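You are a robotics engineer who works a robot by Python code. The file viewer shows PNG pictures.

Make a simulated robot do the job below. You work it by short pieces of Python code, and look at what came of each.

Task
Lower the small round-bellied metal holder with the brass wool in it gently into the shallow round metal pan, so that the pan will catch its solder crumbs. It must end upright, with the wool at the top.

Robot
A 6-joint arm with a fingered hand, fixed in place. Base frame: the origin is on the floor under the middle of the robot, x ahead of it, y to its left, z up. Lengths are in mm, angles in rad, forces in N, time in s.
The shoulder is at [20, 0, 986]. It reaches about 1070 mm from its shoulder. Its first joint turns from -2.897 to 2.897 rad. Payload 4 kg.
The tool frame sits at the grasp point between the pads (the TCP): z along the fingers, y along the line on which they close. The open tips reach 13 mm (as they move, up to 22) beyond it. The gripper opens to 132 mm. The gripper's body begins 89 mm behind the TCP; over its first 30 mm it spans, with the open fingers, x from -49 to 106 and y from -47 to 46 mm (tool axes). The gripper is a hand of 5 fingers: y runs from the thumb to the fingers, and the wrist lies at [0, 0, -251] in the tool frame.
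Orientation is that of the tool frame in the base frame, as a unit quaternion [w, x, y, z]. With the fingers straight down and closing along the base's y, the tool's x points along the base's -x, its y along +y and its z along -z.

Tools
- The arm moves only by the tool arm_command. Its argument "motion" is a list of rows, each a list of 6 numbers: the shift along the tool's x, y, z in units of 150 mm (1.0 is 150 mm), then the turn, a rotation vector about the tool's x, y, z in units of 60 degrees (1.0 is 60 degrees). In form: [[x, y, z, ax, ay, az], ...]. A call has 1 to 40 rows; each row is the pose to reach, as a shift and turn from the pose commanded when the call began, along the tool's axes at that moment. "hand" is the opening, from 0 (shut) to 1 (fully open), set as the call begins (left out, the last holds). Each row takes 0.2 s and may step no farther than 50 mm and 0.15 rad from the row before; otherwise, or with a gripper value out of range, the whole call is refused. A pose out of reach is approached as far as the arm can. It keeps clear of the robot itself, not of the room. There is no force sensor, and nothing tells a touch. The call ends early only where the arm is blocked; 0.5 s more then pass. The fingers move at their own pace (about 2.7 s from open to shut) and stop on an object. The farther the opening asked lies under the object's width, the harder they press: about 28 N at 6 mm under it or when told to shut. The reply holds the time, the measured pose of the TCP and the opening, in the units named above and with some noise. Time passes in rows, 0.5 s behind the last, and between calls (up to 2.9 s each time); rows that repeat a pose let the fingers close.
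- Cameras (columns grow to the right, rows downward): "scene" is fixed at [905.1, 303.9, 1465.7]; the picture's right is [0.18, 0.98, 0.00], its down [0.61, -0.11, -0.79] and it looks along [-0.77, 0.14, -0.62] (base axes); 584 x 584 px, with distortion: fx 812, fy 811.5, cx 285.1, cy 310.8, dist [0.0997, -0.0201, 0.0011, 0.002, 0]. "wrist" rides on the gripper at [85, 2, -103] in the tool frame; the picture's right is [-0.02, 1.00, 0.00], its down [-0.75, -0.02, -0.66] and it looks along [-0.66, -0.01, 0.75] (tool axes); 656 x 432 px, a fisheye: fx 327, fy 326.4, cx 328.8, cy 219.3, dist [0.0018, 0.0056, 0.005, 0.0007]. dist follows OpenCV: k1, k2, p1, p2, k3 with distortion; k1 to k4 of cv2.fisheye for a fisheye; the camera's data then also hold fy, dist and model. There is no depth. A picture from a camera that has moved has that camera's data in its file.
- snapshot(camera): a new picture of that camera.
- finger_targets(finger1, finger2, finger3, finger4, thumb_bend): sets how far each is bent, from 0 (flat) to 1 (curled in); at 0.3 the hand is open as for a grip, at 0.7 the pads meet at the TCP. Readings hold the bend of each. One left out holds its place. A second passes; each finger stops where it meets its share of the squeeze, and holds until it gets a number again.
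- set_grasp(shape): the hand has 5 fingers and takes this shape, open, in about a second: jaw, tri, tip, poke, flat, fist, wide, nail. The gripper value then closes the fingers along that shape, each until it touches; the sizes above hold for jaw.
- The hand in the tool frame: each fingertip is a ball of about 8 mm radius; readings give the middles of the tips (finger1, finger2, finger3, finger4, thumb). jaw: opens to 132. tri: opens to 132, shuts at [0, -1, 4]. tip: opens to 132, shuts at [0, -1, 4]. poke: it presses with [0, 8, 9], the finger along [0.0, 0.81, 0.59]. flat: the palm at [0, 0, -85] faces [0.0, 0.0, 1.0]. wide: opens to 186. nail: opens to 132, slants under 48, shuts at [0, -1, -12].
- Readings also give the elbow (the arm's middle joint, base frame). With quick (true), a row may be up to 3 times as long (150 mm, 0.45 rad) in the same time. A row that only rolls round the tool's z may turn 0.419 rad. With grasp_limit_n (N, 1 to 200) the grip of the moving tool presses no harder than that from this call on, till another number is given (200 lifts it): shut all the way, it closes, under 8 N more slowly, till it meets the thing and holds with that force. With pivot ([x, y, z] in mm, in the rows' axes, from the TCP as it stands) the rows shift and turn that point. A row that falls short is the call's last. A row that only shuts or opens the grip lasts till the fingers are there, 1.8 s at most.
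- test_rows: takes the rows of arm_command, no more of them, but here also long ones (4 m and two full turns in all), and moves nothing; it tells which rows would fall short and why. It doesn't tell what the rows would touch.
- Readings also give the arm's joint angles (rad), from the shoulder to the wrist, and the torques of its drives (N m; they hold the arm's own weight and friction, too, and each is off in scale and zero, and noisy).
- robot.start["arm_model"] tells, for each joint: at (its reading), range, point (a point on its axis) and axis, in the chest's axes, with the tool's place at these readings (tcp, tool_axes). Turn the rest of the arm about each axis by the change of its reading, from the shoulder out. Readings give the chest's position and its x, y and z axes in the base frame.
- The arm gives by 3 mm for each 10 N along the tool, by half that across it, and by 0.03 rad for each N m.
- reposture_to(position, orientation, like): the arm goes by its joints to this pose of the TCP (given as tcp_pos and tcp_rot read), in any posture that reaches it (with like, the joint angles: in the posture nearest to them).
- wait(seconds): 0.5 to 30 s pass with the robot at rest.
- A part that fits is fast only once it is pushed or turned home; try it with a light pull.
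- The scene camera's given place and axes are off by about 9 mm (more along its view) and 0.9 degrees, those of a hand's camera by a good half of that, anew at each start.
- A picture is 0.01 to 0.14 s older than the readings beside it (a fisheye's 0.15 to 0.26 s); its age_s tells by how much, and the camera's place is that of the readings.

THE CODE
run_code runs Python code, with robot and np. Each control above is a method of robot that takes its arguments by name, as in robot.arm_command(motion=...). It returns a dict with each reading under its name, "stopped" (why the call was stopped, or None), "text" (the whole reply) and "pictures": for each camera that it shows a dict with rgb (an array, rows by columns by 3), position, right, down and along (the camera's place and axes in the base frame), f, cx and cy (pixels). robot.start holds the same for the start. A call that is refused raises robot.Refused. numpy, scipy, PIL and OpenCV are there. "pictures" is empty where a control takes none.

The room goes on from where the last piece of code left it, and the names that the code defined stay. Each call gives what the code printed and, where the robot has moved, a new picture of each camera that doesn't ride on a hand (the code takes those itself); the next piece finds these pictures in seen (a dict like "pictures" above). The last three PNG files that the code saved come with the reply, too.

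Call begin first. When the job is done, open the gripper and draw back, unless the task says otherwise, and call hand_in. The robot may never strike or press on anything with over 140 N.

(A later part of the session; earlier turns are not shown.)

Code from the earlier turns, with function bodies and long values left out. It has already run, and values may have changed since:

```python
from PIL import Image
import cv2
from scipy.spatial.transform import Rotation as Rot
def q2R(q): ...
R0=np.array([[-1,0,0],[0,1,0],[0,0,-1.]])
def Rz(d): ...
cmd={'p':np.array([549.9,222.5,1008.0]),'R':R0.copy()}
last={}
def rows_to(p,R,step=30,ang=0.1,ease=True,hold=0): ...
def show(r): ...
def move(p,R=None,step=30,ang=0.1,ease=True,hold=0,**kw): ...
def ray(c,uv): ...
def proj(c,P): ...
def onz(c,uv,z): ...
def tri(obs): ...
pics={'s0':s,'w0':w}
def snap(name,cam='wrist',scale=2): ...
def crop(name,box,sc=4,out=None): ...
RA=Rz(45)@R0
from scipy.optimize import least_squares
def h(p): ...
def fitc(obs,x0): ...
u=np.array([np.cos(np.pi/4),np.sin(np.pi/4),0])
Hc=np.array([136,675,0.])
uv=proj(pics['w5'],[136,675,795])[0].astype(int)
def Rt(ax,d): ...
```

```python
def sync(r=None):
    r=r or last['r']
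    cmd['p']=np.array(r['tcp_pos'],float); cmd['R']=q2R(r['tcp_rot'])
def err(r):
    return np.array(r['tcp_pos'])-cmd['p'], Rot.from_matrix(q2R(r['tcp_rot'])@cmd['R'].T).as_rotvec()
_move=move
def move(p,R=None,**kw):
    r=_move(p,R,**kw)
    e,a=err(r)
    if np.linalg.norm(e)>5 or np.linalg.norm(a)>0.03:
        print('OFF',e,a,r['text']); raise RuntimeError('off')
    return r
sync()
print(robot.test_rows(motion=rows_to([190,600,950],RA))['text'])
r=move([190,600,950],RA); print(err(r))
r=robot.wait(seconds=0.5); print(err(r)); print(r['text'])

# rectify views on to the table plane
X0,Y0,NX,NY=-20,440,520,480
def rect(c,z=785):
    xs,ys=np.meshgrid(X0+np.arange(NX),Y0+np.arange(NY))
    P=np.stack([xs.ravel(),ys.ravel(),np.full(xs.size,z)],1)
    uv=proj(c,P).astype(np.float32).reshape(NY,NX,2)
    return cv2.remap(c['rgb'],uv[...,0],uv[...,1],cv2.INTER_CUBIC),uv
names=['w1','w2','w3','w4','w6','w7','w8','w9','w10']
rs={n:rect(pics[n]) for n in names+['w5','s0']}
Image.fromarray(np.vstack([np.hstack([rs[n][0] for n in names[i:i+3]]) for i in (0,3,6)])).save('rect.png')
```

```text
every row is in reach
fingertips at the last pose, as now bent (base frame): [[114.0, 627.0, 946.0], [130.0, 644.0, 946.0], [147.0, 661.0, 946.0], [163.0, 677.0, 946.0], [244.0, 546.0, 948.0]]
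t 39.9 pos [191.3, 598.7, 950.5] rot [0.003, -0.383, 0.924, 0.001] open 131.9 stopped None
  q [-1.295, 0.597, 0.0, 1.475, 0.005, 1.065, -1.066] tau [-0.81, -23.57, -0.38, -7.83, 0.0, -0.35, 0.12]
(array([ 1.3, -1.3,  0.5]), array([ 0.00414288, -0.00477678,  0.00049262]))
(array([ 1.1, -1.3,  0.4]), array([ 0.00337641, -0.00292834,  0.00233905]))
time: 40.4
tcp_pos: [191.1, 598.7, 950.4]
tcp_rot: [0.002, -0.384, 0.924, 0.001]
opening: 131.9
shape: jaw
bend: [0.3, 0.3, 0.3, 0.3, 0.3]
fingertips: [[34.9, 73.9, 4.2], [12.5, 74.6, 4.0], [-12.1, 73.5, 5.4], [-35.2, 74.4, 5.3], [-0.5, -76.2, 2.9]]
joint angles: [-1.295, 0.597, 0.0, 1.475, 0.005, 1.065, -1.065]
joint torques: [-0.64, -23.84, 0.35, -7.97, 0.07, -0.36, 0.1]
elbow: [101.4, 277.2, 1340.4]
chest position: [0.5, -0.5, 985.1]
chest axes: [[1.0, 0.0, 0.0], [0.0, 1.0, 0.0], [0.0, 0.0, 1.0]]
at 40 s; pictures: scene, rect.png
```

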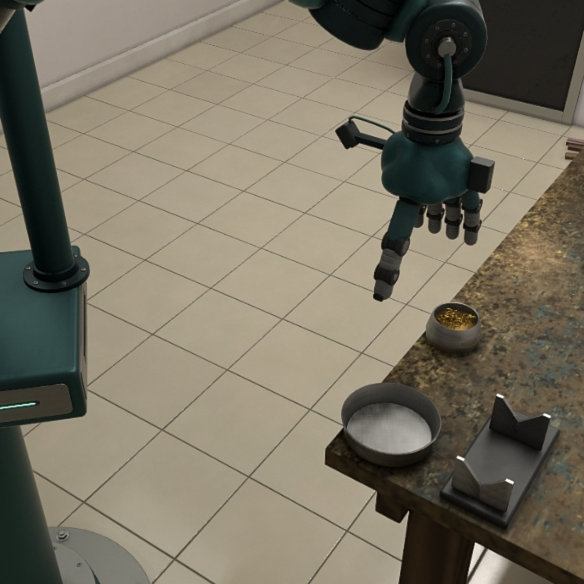

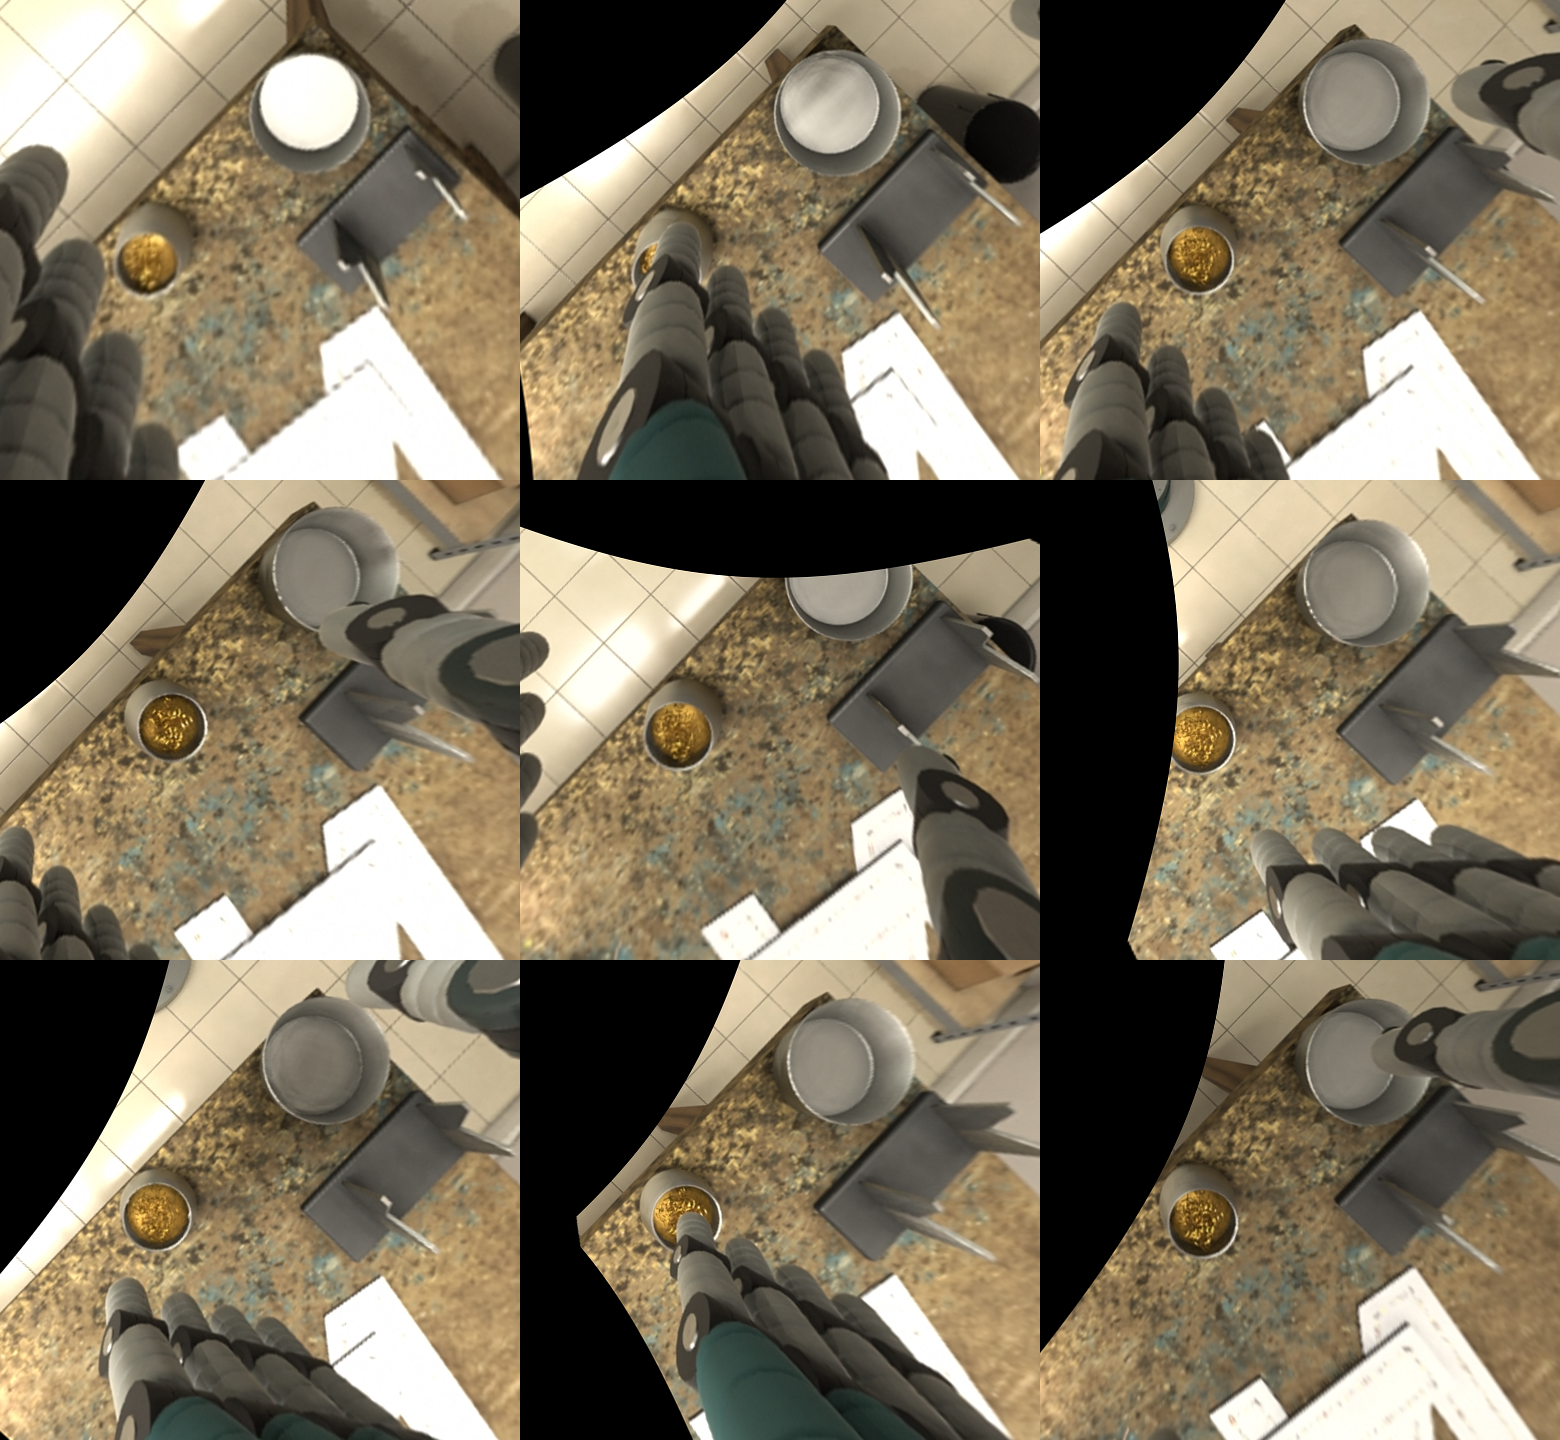

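```python
def gray(a): return cv2.cvtColor(a,cv2.COLOR_RGB2GRAY).astype(np.float32)
ref=gray(rs['w3'][0]); tracks=[]
hw=12
for y in range(120,400,14):
  for x in range(60,380,14):
    Pw=np.array([X0+x,Y0+y,0.])
    if (Pw-np.array([293,465,0]))@u<22: continue
    if np.hypot(Pw[0]-137,Pw[1]-680)<60 or np.hypot(Pw[0]-290,Pw[1]-545)<80: continue
    a=rs['w3'][0][y-hw:y+hw+1,x-hw:x+hw+1].astype(float)
    if (a[...,0]-a[...,2]).mean()<25 or (a.min(2)>220).any(): continue
    T=ref[y-hw:y+hw+1,x-hw:x+hw+1]; ob={'w3':rs['w3'][1][y,x]}
    for n in names+['w5','s0']:
        if n=='w3':continue
        S=22; g=gray(rs[n][0])[y-hw-S:y+hw+S+1,x-hw-S:x+hw+S+1]
        m=cv2.matchTemplate(g,T,cv2.TM_CCOEFF_NORMED); _,mx,_,(i,j)=cv2.minMaxLoc(m)
        if mx>0.68 and 0<i<2*S and 0<j<2*S:
            di=0.5*(m[j,i-1]-m[j,i+1])/(m[j,i-1]-2*m[j,i]+m[j,i+1]); dj=0.5*(m[j-1,i]-m[j+1,i])/(m[j-1,i]-2*m[j,i]+m[j+1,i])
            ob[n]=proj(pics[n],[X0+x+i-S+di,Y0+y+j-S+dj,785])[0]
    if len(ob)>=4: tracks.append(ob)
print(len(tracks),{n:sum(n in t for t in tracks) for n in names+['w5','s0']})
def corr(c,x):
    B=np.stack([c['right'],c['down'],c['along']],1); U,_,Vt=np.linalg.svd(B); B=U@Vt
    d=dict(c); d['position']=c['position']+B@x[:3]; B2=B@Rot.from_rotvec(x[3:6]).as_matrix()
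    d['right'],d['down'],d['along']=B2.T; return d
alln=names+['w5','s0']
idx={n:[i for i,t in enumerate(tracks) if n in t] for n in alln}
uvs={n:np.array([tracks[i][n] for i in idx[n]]) for n in alln}
def cams(x):
    out={}
    for k,n in enumerate(alln):
        out[n]=corr(pics[n],x[7:13]) if n=='s0' else corr(corr(pics[n],x[:6]),x[13+6*k:19+6*k])
    return out
def res(x):
    cs=cams(x); Ps={n:onz(cs[n],uvs[n],x[6])[:,:2] for n in alln if len(idx[n])}
    S=np.zeros((len(tracks),2));N=np.zeros((len(tracks),1))
    for n in Ps: S[idx[n]]+=Ps[n];N[idx[n]]+=1
    M=S/N
    o=[((Ps[n]-M[idx[n]])/0.6).ravel() for n in Ps]
    o+=[x[:3]/3,x[3:6]/0.006,x[7:10]/7,x[10:13]/0.012,(x[13:].reshape(-1,6)/[.5,.5,.5,.002,.002,.002]).ravel()]
    return np.concatenate(o)
x0=np.zeros(13+6*len(alln));x0[6]=785
f=least_squares(res,x0,loss='soft_l1',x_scale=np.r_[[1]*3,[.003]*3,1,[1]*3,[.003]*3,[1,1,1,.003,.003,.003]*len(alln)])
xb=f.x; print(xb[:13].round(4), np.median(np.abs(f.fun)))
print(np.sqrt(np.diag(np.linalg.inv(f.jac.T@f.jac)))[:13].round(4))
print(xb[13:].reshape(-1,6).round(4))
```

```text
180 {'w1': 170, 'w2': 99, 'w3': 180, 'w4': 175, 'w6': 174, 'w7': 137, 'w8': 133, 'w9': 100, 'w10': 171, 'w5': 123, 's0': 132}
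[-1.596400e+00 -2.636800e+00  4.209460e+01 -3.700000e-03  4.900000e-03
 -1.330000e-02  8.047040e+02  3.192520e+01 -5.732800e+00  1.682012e+02
  1.400000e-03  1.030000e-02  2.100000e-03] 0.1331790143304564
[7.03100e-01 1.54660e+00 5.24110e+00 1.60000e-03 3.00000e-03 3.10000e-03
 6.01410e+00 6.91950e+00 2.94970e+00 3.46733e+01 1.80000e-03 3.80000e-03
 2.70000e-03]
[[ 2.98170e+01 -6.76100e-01  4.04586e+01  1.50000e-03 -3.10000e-03
   6.00000e-04]
 [ 2.19292e+01 -3.40000e-01  3.98600e-01  1.90000e-03  5.00000e-04
  -5.00000e-04]
 [ 1.07920e+00 -9.37000e-01  1.27830e+00  1.90000e-03  6.00000e-04
  -1.00000e-04]
 [-1.41090e+01  2.89690e+00 -5.80600e-01 -2.20000e-03 -1.30000e-03
  -2.10000e-03]
 [-2.77200e-01 -1.95600e-01 -4.04600e-01  1.50000e-03  4.10000e-03
   9.00000e-04]
 [-4.52300e-01 -2.02600e-01 -1.78200e-01 -1.70000e-03 -1.00000e-03
  -2.00000e-03]
 [-1.28800e-01 -2.31130e+00 -1.71330e+00  3.10000e-03  5.00000e-04
   1.60000e-03]
 [ 2.05210e+00  1.91270e+00  1.89100e-01 -1.40000e-03  1.80000e-03
  -3.00000e-04]
 [-3.31200e-01  1.04020e+00  7.97600e-01 -3.50000e-03 -7.00000e-04
  -1.20000e-03]
 [-1.41431e+01  3.50657e+01 -1.08210e+00 -2.40000e-03  2.00000e-04
   3.40000e-03]
 [ 0.00000e+00  0.00000e+00  0.00000e+00  0.00000e+00  0.00000e+00
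   0.00000e+00]]
at 40 s; pictures: none, as the robot has not moved
```

```python
def res(x):
    cs=cams(x); Ps={n:onz(cs[n],uvs[n],x[6]) for n in alln}
    S=np.zeros((len(tracks),3));N=np.zeros((len(tracks),1))
    for n in Ps:
        wt=0.3 if n in('w5','s0','w1') else 1
        S[idx[n]]+=wt*Ps[n];N[idx[n]]+=wt
    M=S/N
    o=[((proj(cs[n],M[idx[n]])-uvs[n])/0.5).ravel() for n in Ps]
    o=np.concatenate(o); o=np.sign(o)*np.sqrt(np.log1p(o*o))
    return np.concatenate([o,x[:3]/3,x[3:6]/0.006,x[7:10]/7,x[10:13]/0.012,(x[13:].reshape(-1,6)/[.5,.5,.5,.002,.002,.002]).ravel()])
sc=np.r_[[1]*3,[.003]*3,1,[1]*3,[.003]*3,[1,1,1,.003,.003,.003]*len(alln)]
f=least_squares(res,x0,x_scale=sc,max_nfev=60)
np.set_printoptions(suppress=True,linewidth=150)
xb=f.x; print(xb[:13].round(4), np.median(np.abs(f.fun)))
print(np.sqrt(np.diag(np.linalg.inv(f.jac.T@f.jac)))[:13].round(4))
print(xb[13:].reshape(-1,6).round(4))
raw=dict(pics); C=cams(xb)
def fitc(obs,x0):
    def res(x):
        out=[]
        for n,pts in obs:
            c=C[n];P=onz(c,pts,x[2])
            out+=list(np.hypot(P[:,0]-x[0],P[:,1]-x[1])-x[3])
        return out
    f=least_squares(res,x0);return f.x.round(1),np.round(f.fun,1)
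print('holder rim',fitc([('w4',h([(578,268),(735,265),(657,194),(657,338)])),('w3',h([(821,240),(955,228),(890,167),(880,300)])),('w5',h([(582,748),(741,748),(660,778),(660,720)]))],[136,675,812,30]))
print('pan rim',fitc([('w2',h([(539,240),(809,235),(675,117),(675,361)])),('w3',h([(296,240),(538,265),(410,134),(430,364)])),('w4',h([(131,275),(200,199),(328,320),(190,385)]))],[288,541,800,60]))
print('pan floor',fitc([('w2',h([(563,220),(780,218),(672,319)])),('w3',h([(333,230),(528,240),(440,323)])),('w4',h([(170,260),(240,360)]))],[288,541,780,50]))
```

```text
[ -2.2928   0.7924  15.2594  -0.0068   0.0059  -0.013  779.4244   1.174   -0.024   -4.7171  -0.0001   0.0101   0.0018] 0.11332958294685806
[0.4887 0.759  0.8365 0.001  0.0016 0.0016 1.014  2.2911 2.0127 2.4662 0.0018 0.0023 0.0017]
[[-0.3518  0.1516  0.172  -0.0014 -0.0048  0.0003]
 [ 0.2266 -0.1559 -0.1074  0.0005  0.0002 -0.0001]
 [-0.2428 -0.4306 -0.1193  0.001  -0.0002 -0.0004]
 [ 0.3423  0.2481 -0.6695 -0.0014  0.0025 -0.0016]
 [-0.034  -0.007   0.0724  0.0007  0.0031 -0.0006]
 [-0.5473  0.4302  0.1921 -0.0016 -0.0019 -0.0013]
 [-0.3439 -0.4512 -0.2555  0.002  -0.0013  0.0014]
 [ 0.1054  0.1933  0.2422  0.     -0.     -0.0001]
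 [ 0.226  -0.1046  0.4027 -0.001   0.0011 -0.0006]
 [ 0.5529  0.1446  0.4941  0.0003  0.0019  0.0014]
 [ 0.      0.      0.      0.      0.      0.    ]]
holder rim (array([146.4, 680.6, 816.5,  29.5]), array([-0.8, -0.8,  0.3,  0.1, -0.4, -1.4,  0.2,  0.2, -0.4,  0.5,  1.2,  1.3]))
pan rim (array([296.5, 549.6, 806.7,  56.1]), array([-0.6, -0.5, -0.2, -0.4,  0.3, -0.3, -0.1, -0.6, -0.5,  0.7,  0.9,  1.4]))
pan floor (array([297. , 549.1, 781.9,  48. ]), array([-0.1,  0.1,  0.1,  0.4, -0.1, -0.3, -0.3,  0.1]))
at 40 s; pictures: none, as the robot has not moved
```

```python
def circ(cx,cy,z,r,n=90):
    t=np.linspace(0,2*np.pi,n);return np.stack([cx+r*np.cos(t),cy+r*np.sin(t),np.full(n,z)],1)
def ball(c,P,r=8):
    d=P-c['position'];d/=np.linalg.norm(d);a=np.cross(d,[0,0,1.]);a/=np.linalg.norm(a);b=np.cross(d,a)
    t=np.linspace(0,2*np.pi,40)[:,None];return P+r*(np.cos(t)*a+np.sin(t)*b)
def draw(im,c,P,col,sc,off=(0,0)):
    p=(proj(c,P)+0.5-off)*sc-0.5
    cv2.polylines(im,[np.round(p*8).astype(np.int32)],False,col,1,cv2.LINE_AA,3)
def up(c,sc,box=None):
    im=Image.fromarray(c['rgb'])
    if box: im=im.crop(box)
    return np.array(im.resize((im.width*sc,im.height*sc),Image.LANCZOS))
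def tips(r): return np.array(r['tcp_pos'])+np.array(r['fingertips'])@q2R(r['tcp_rot']).T
r=robot.snapshot(camera='wrist'); c=r['pictures']['wrist']; print(r.keys())
r=robot.wait(seconds=0.5)
im=up(c,2)
for P in tips(r):
    draw(im,c,ball(c,P),(255,0,0),2); cc=corr(c,xb[:6]); draw(im,cc,ball(cc,P),(0,255,0),2)
Image.fromarray(im).save('a.png')
c=robot.snapshot(camera='scene')['pictures']['scene']; box=(340,170,520,370); im=up(c,5,box)
for P in tips(r):
    draw(im,c,ball(c,P),(255,0,0),5,box[:2]); cc=corr(c,xb[7:13]); draw(im,cc,ball(cc,P),(0,255,0),5,box[:2])
draw(im,cc,circ(146.4,680.6,816.5,29.5),(0,255,0),5,box[:2])
Image.fromarray(im).save('b.png')
```

```text
dict_keys(['stopped', 'text', 'taken', 'pictures'])
at 41 s; pictures: scene, a.png, b.png
```

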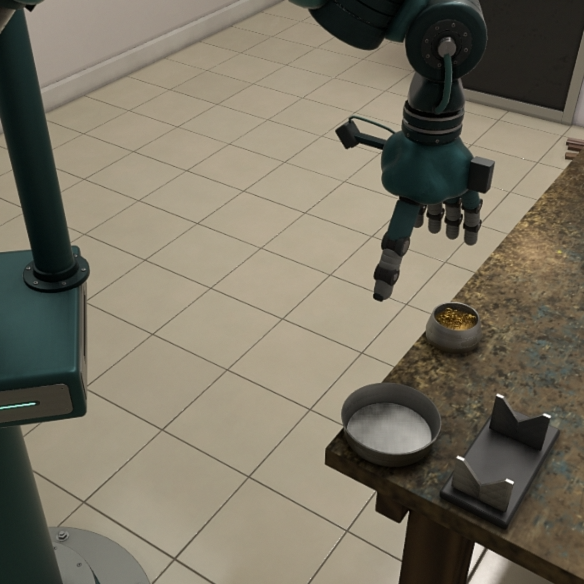

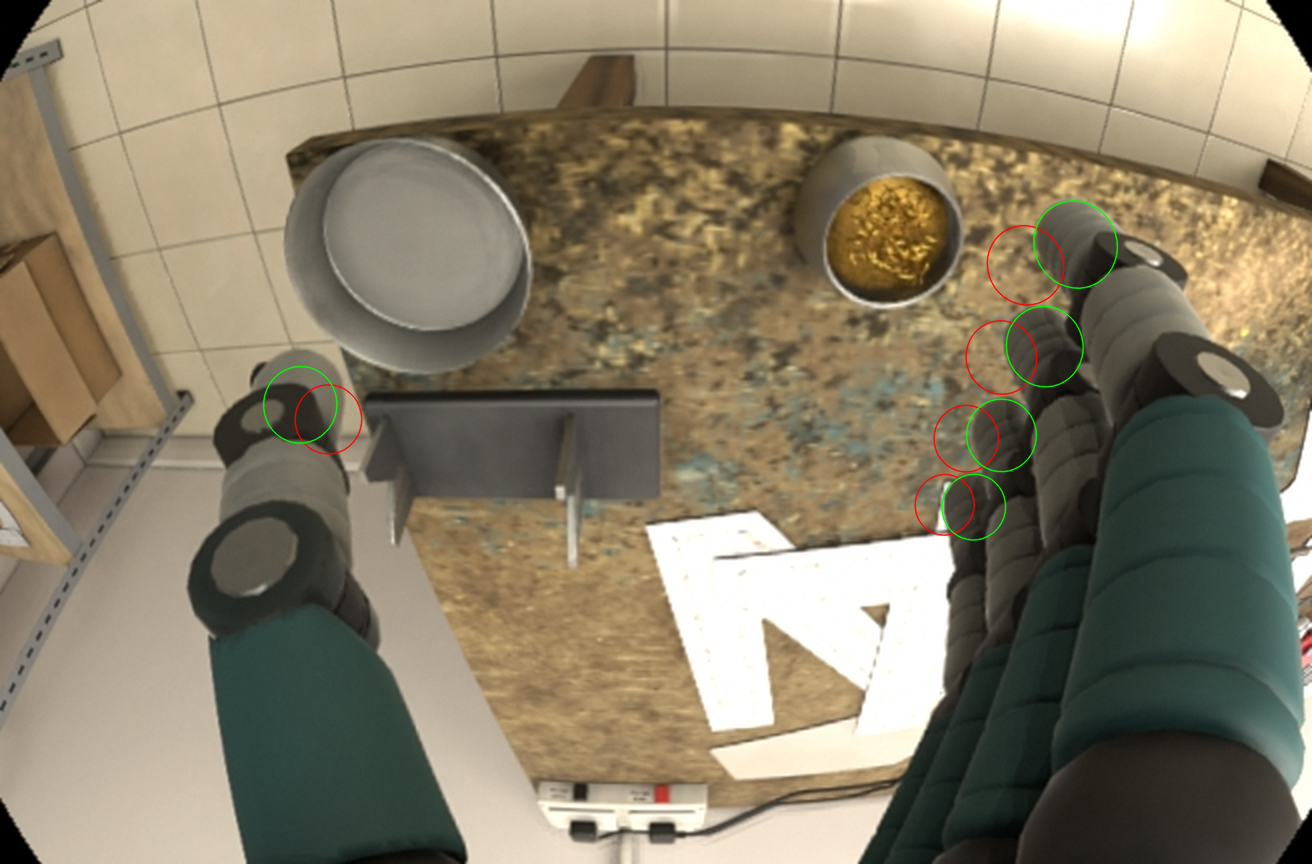

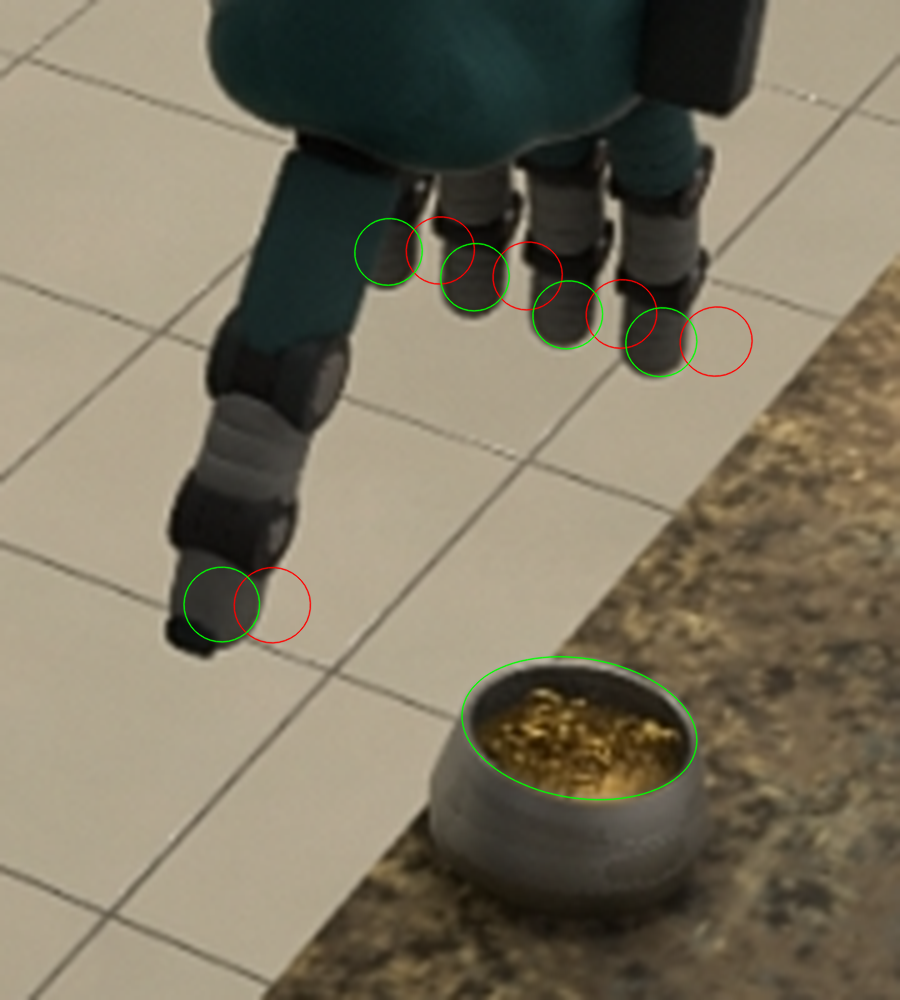

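```python
HX,HY=146.4,680.6
prof=[(779.5,26),(785,31.5),(792,35),(799,35),(808,33),(817,29.5)]
ims=[]
for n,box in [('w5',(270,290,390,400)),('s0',(394,275,514,385))]:
    im=up(C[n],7,box)
    for z,rr in prof: draw(im,C[n],circ(HX,HY,z,rr),(0,255,0),7,box[:2])
    ims.append(im)
Image.fromarray(np.hstack(ims)).save('a.png')
r=robot.set_grasp(shape='tri'); print(r['fingertips'],r['bend'],r['opening'])
r=move(cmd['p'],hand=0.55,hold=8); print(r['fingertips'],r['bend'],r['opening'])
snap('t1'); snap('t1s','scene'); crop('t1s',(340,130,530,370),4)
```

```text
[[35.2, 102.1, -11.9], [12.5, 74.6, 4.0], [-12.1, 73.5, 5.4], [-35.7, 102.2, -12.2], [-0.5, -76.2, 2.9]] [0.02, 0.3, 0.3, 0.02, 0.28] 132.0
t 45.2 pos [191.1, 598.7, 950.4] rot [0.002, -0.384, 0.924, 0.001] open 73.1 stopped None
  q [-1.295, 0.597, 0.0, 1.475, 0.005, 1.065, -1.065] tau [0.27, -23.7, 0.28, -8.79, 0.07, -0.37, 0.19]
[[35.2, 102.1, -11.9], [12.3, 43.8, 5.2], [-12.8, 43.4, 4.8], [-35.7, 102.2, -12.2], [0.6, -46.4, 2.8]] [0.01, 0.48, 0.48, 0.01, 0.48] 73.1
at 45 s; pictures: scene, t1.png, t1s.png, t1s_c.png
```

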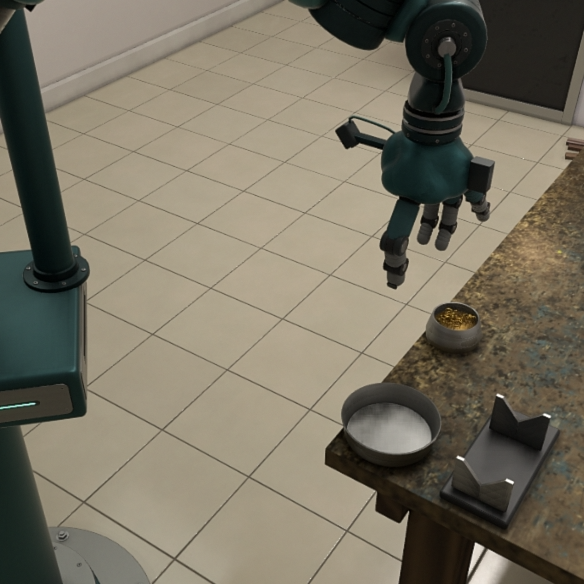

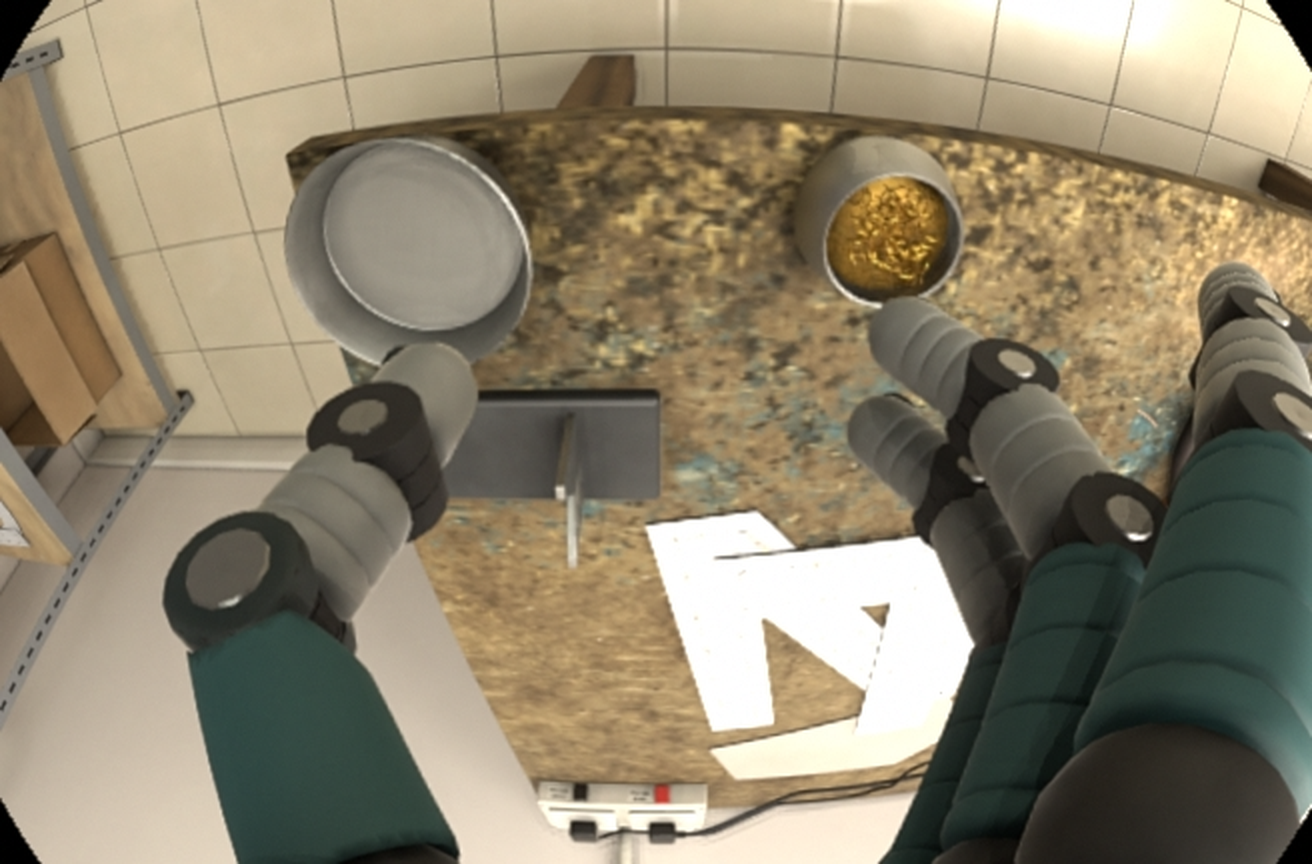

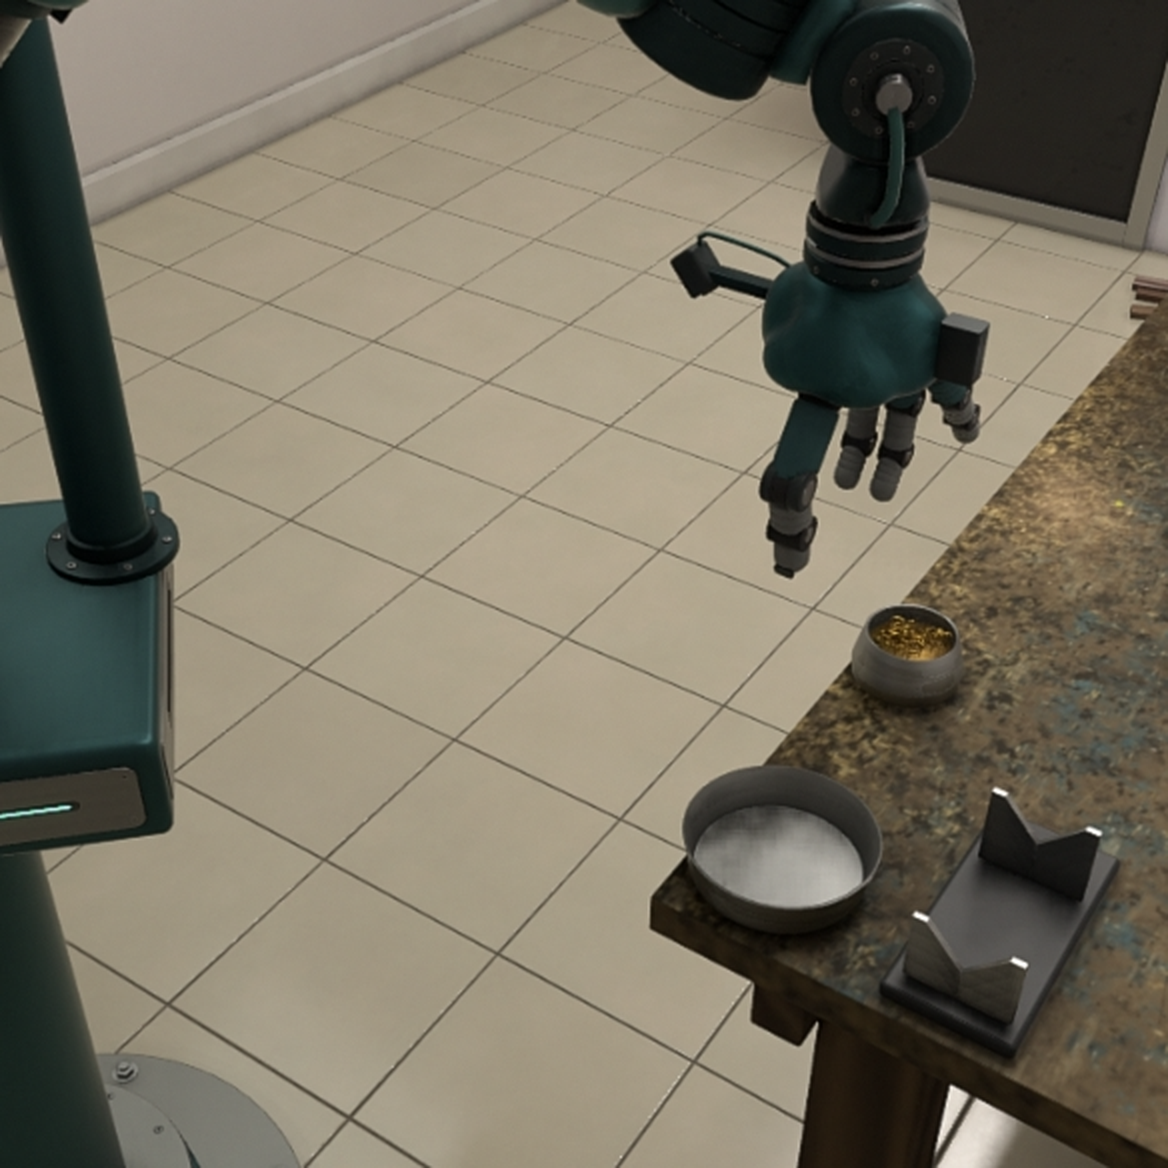

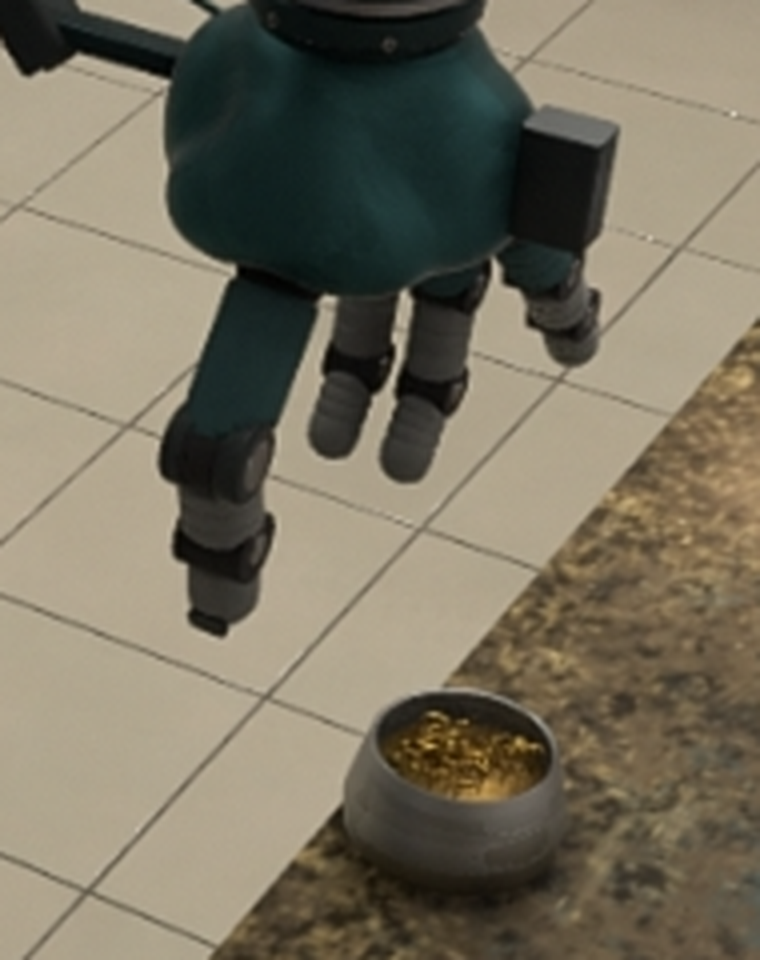

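View /workdir/runs/start0/a.png

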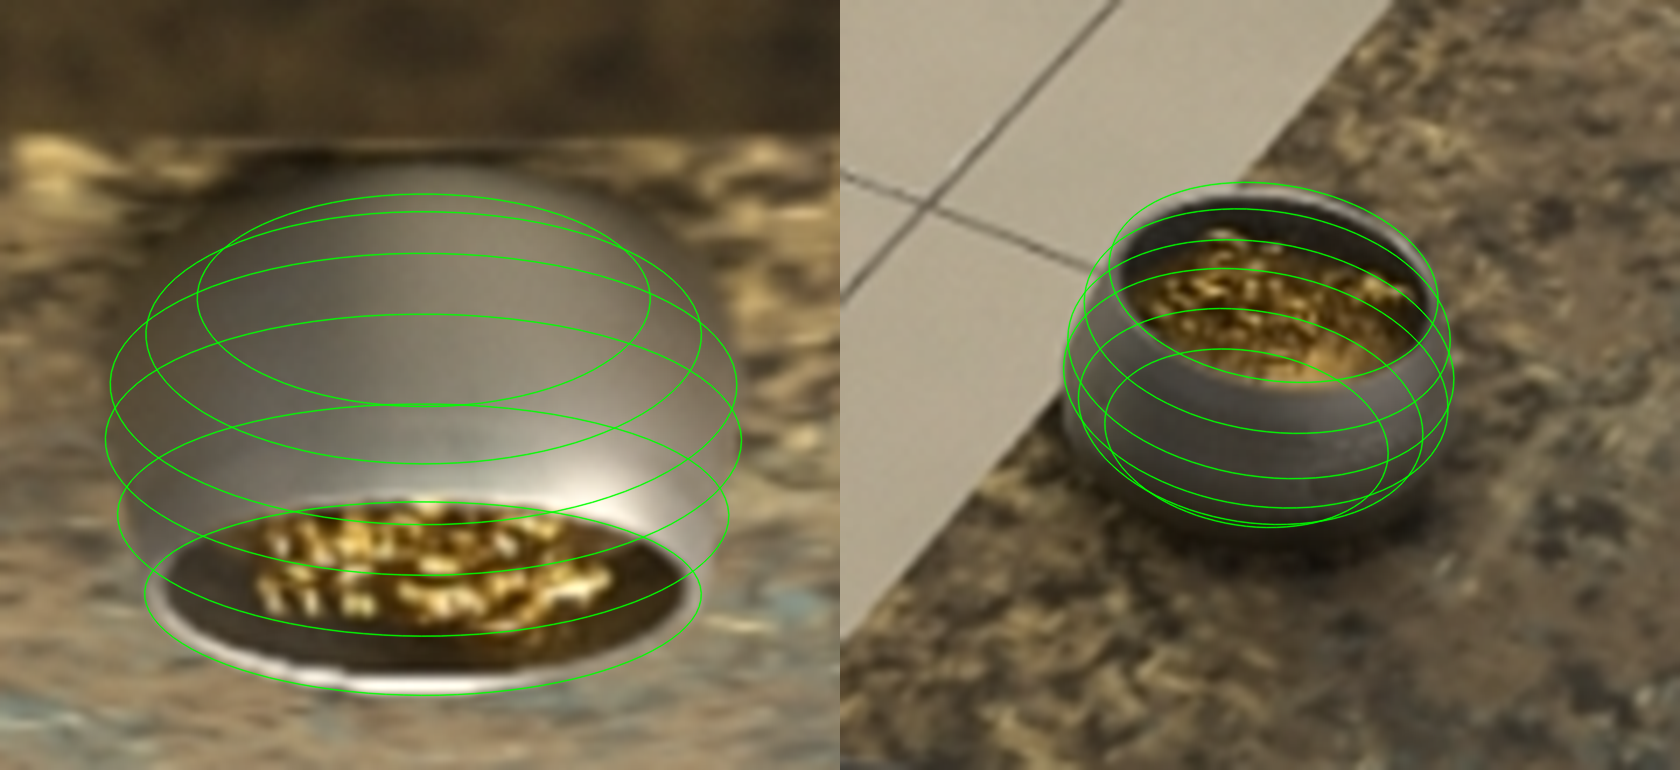

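```python
def W(c): return corr(c,xb[:6])
def Sc(c): return corr(c,xb[7:13])
r=move([HX,HY,900],RA,hand=0.74)
r=move([HX,HY,845],RA,step=15); r=robot.wait(seconds=0.5); print(err(r), r['fingertips'])
c=snap('g0',scale=1); c=W(c); im=up(c,2)
draw(im,c,circ(HX,HY,816.5,29.5),(0,255,0),2); draw(im,c,circ(HX,HY,791,35.5),(0,255,255),2)
Image.fromarray(im).save('a.png')
```

```text
t 46.9 pos [148.7, 681.3, 900.8] rot [0.002, -0.384, 0.924, 0.001] open 95.6 stopped None
  q [-1.386, 0.798, 0.0, 1.23, 0.007, 1.11, -0.976] tau [-0.92, -29.06, -0.74, -8.76, -0.16, -0.32, 0.24]
t 48.4 pos [148.3, 679.7, 844.9] rot [0.002, -0.384, 0.924, 0.001] open 95.6 stopped None
  q [-1.386, 0.85, 0.0, 1.288, 0.005, 0.998, -0.974] tau [-0.02, -29.44, 0.36, -8.04, -0.02, -0.33, 0.0]
(array([ 1.9, -1. ,  0.2]), array([ 0.00337641, -0.00292834,  0.00233905])) [[35.2, 102.1, -11.9], [11.8, 56.5, 4.8], [-12.6, 56.5, 4.5], [-35.7, 102.2, -12.2], [0.4, -59.0, 2.6]]
at 49 s; pictures: scene, g0.png, a.png
```

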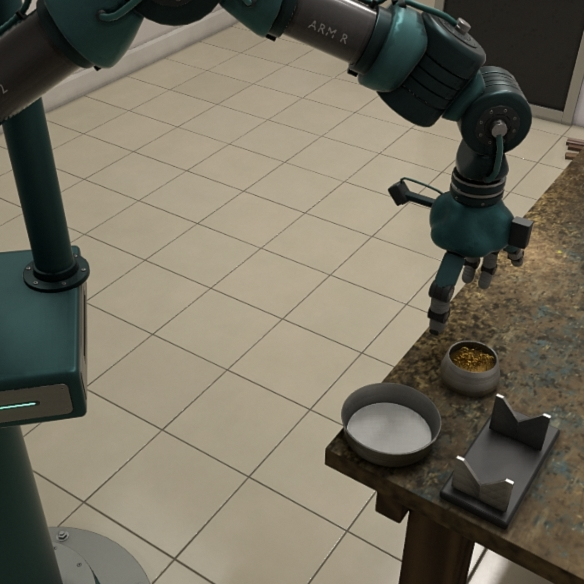

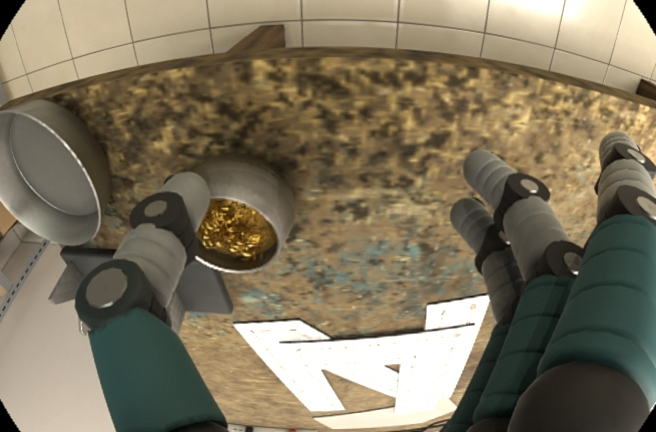

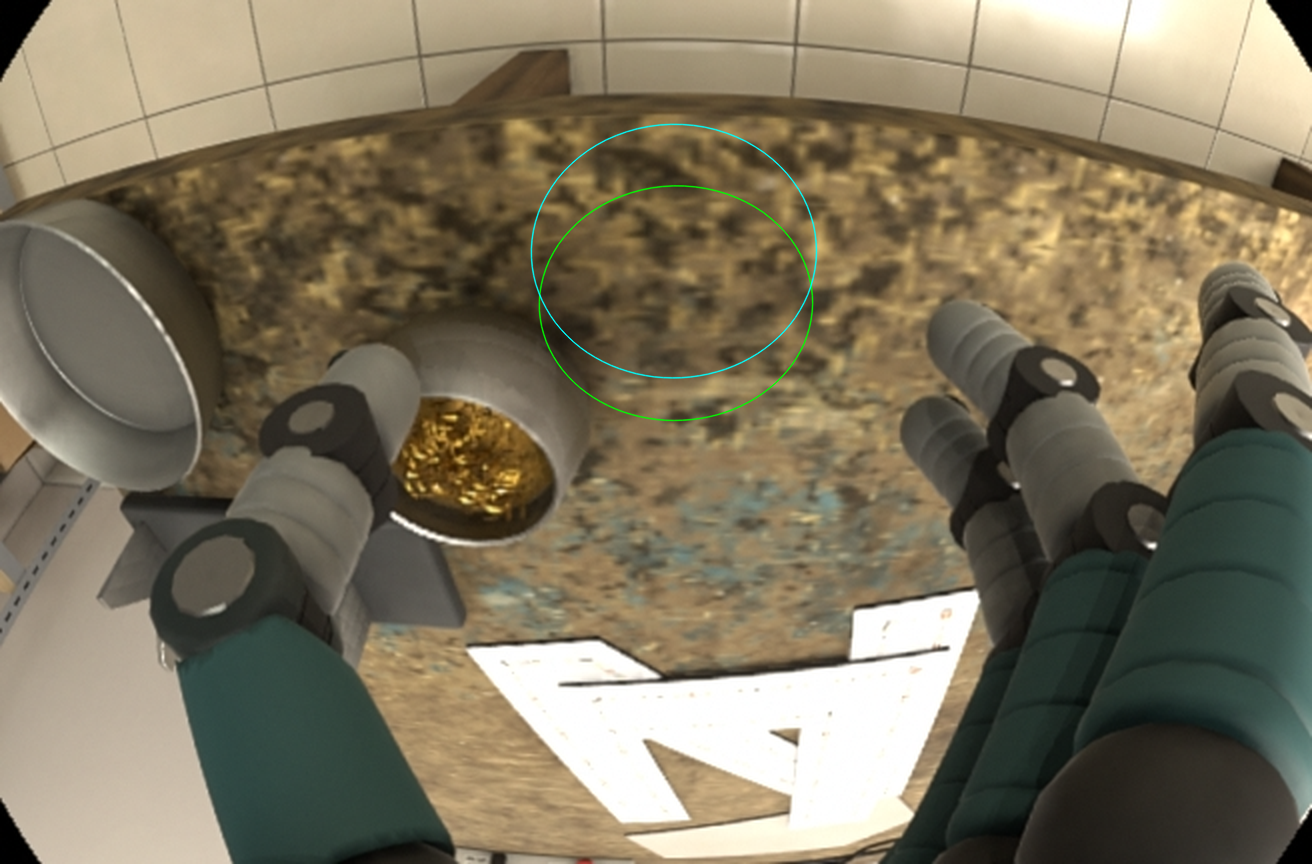

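```python
sa=seen['scene']; pics['sa']=sa
print('scene est',onz(Sc(sa),[[473,356]],816.5))
r=move([HX,HY,900],RA,step=20)
robot.wait(seconds=1.5)
snap('sb','scene',1)
r=move([195,655,900],RA,step=20); robot.wait(seconds=1.0)
snap('g1'); snap('sc','scene',1)
box=(330,290,570,530)
Image.fromarray(np.hstack([up(pics[n],2,box) for n in ('t1s','sa','sb','sc')])).save('b.png')
```

```text
scene est [[226.22203973 673.0784454  816.5       ]]
t 50.5 pos [146.9, 681.3, 900.5] rot [0.002, -0.384, 0.924, 0.001] open 95.6 stopped None
  q [-1.388, 0.796, 0.0, 1.236, 0.005, 1.105, -0.974] tau [-1.38, -27.62, -0.25, -8.72, 0.13, -0.24, 0.08]
t 53.4 pos [195.5, 653.7, 901.5] rot [0.002, -0.384, 0.924, 0.002] open 95.6 stopped None
  q [-1.309, 0.761, 0.0, 1.307, 0.003, 1.068, -1.051] tau [-0.44, -26.8, 0.34, -8.65, 0.12, -0.29, 0.05]
at 54 s; pictures: scene, g1.png, sc.png, b.png
```

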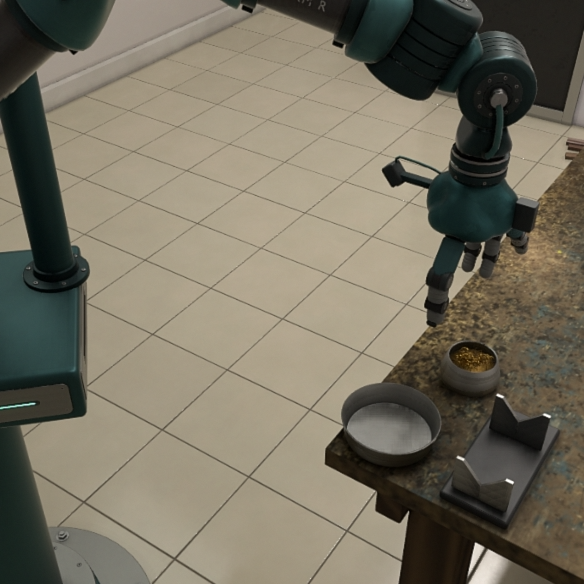

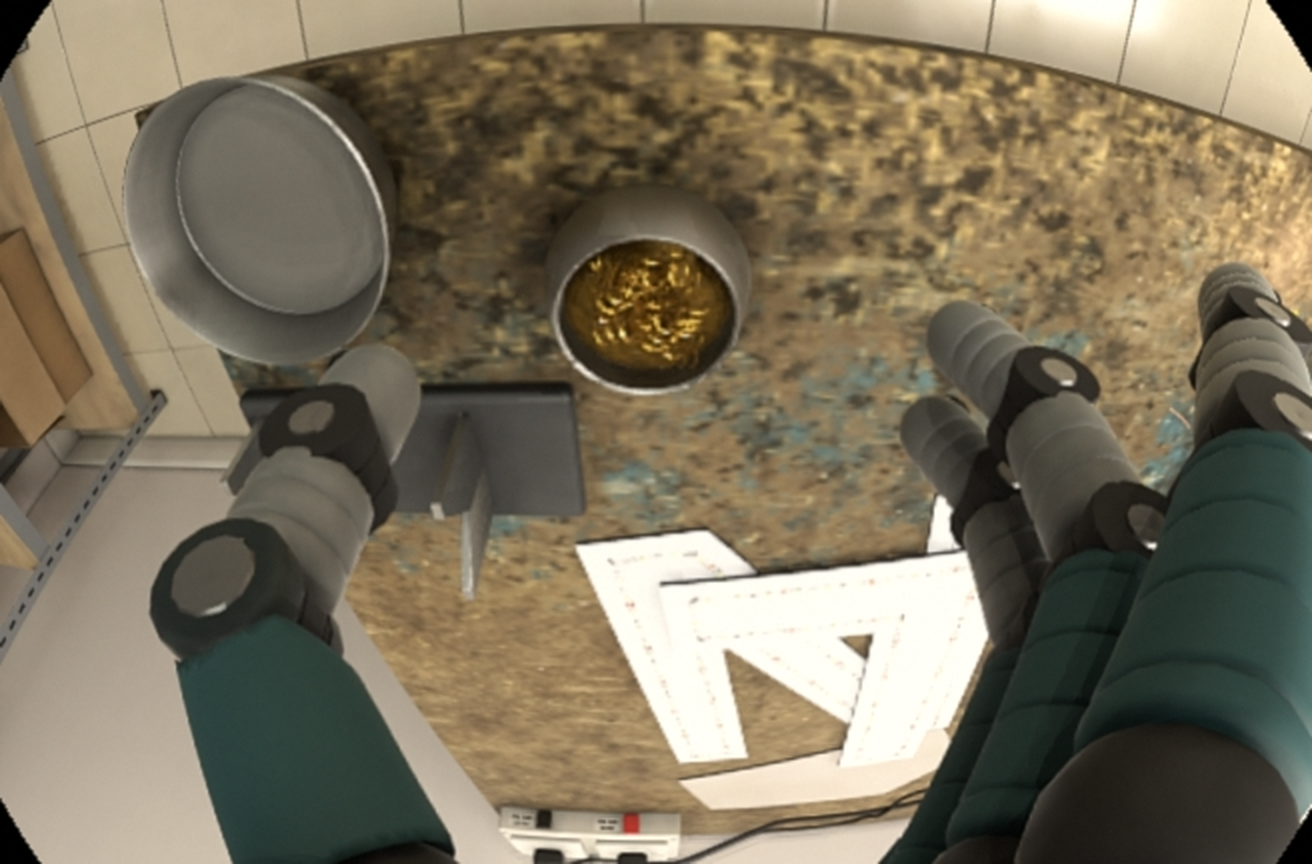

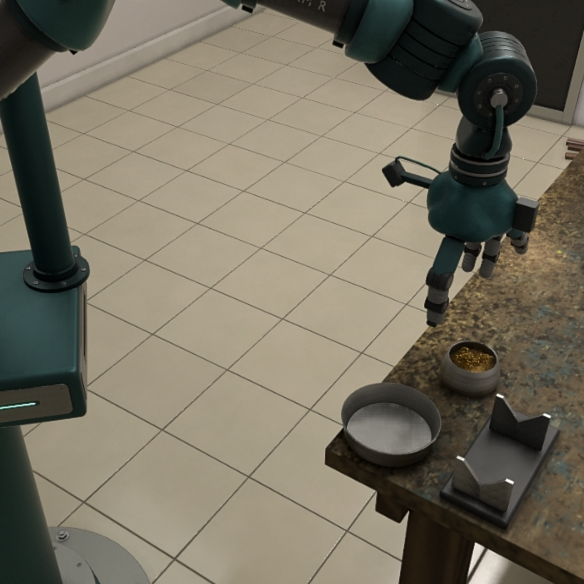

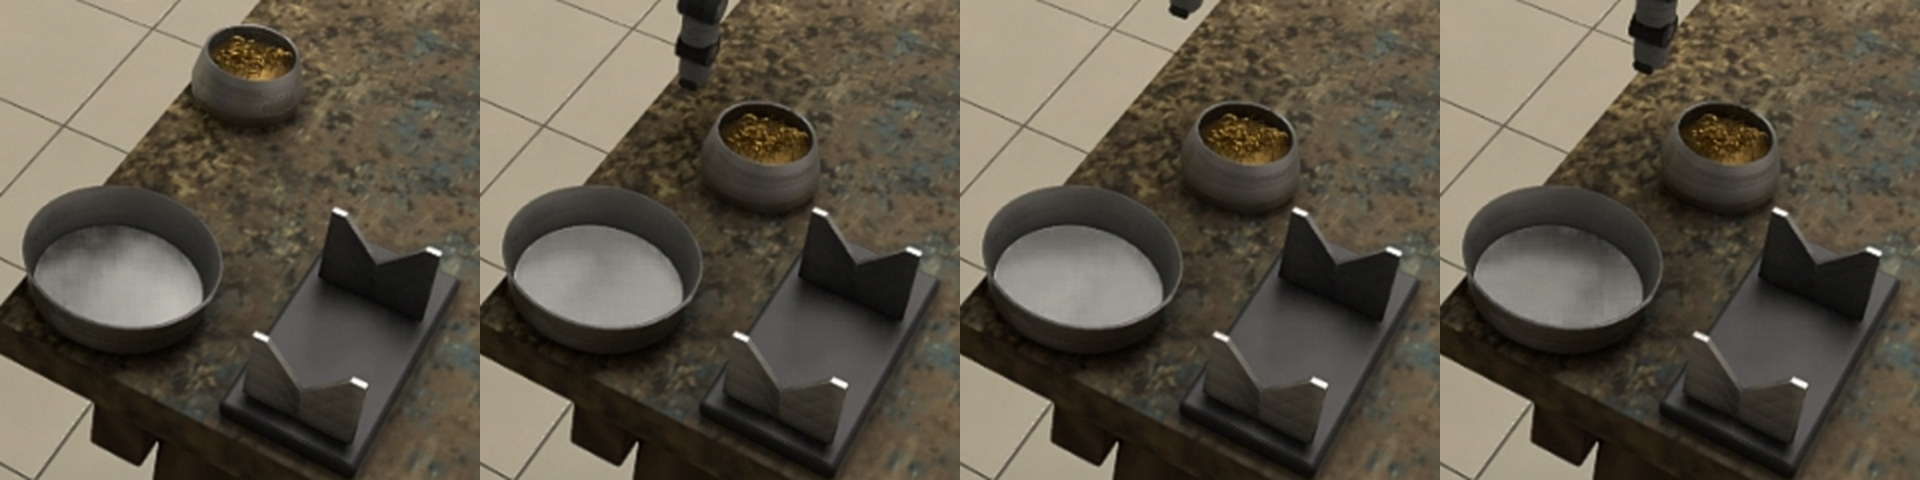

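```python
C['g1']=W(pics['g1']); C['g0']=W(pics['g0'])
obs=[('g1',h([(553,315),(741,310),(647,235),(648,394)])),('g0',h([(559,485),(480,545),(450,393),(392,520)]))]
x,e=fitc(obs,[226,673,816,29]);print(x,e)
P=onz(C['g1'],obs[0][1],816.5);print(P.round(1))
ff=least_squares(lambda x:np.hypot(P[:,0]-x[0],P[:,1]-x[1])-x[2],[226,673,29]);print(ff.x)
HX,HY=ff.x[:2]
print('stand corner',onz(C['g1'],h([(571,383),(243,392)]),785).round(), 'pan',onz(C['g1'],h([(124,200),(390,240),(250,76),(290,364)]),806.7).round(1))
r=move([HX-1,HY+1,900],RA,step=20)
r=move([HX-1,HY+1,845],RA,step=15); r=robot.wait(seconds=0.5); print(r['tcp_pos'])
c=snap('g2',scale=1); c=W(c); im=up(c,2)
draw(im,c,circ(HX,HY,816.5,29.5),(0,255,0),2); draw(im,c,circ(HX,HY,791,35.5),(0,255,255),2)
Image.fromarray(im).save('a.png')
```

```text
[225.8 673.5 814.9  30. ] [-0.   0.1 -0.2 -0.   0.3 -0.5 -0.   0.4]
[[244.4 650.2 816.5]
 [201.4 691.1 816.5]
 [203.9 652.4 816.5]
 [246.1 693.8 816.5]]
[225.11445596 672.98448532  29.69652925]
stand corner [[282. 685. 785.]
 [393. 574. 785.]] pan [[318.6 496.6 806.7]
 [264.3 594.5 806.7]
 [246.5 524.3 806.7]
 [337.5 588.4 806.7]]
t 55.4 pos [226.1, 673.4, 901.1] rot [0.002, -0.384, 0.924, 0.001] open 95.6 stopped None
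  q [-1.276, 0.826, 0.0, 1.175, 0.003, 1.14, -1.084] tau [-0.75, -28.56, -0.1, -7.65, 0.16, -0.29, 0.13]
t 57.0 pos [224.0, 673.7, 846.5] rot [0.002, -0.384, 0.924, 0.001] open 95.6 stopped None
  q [-1.276, 0.878, 0.0, 1.23, 0.003, 1.028, -1.084] tau [-0.51, -30.12, 0.71, -7.85, 0.0, -0.33, 0.1]
[224.0, 673.7, 846.5]
at 57 s; pictures: scene, g2.png, a.png
```

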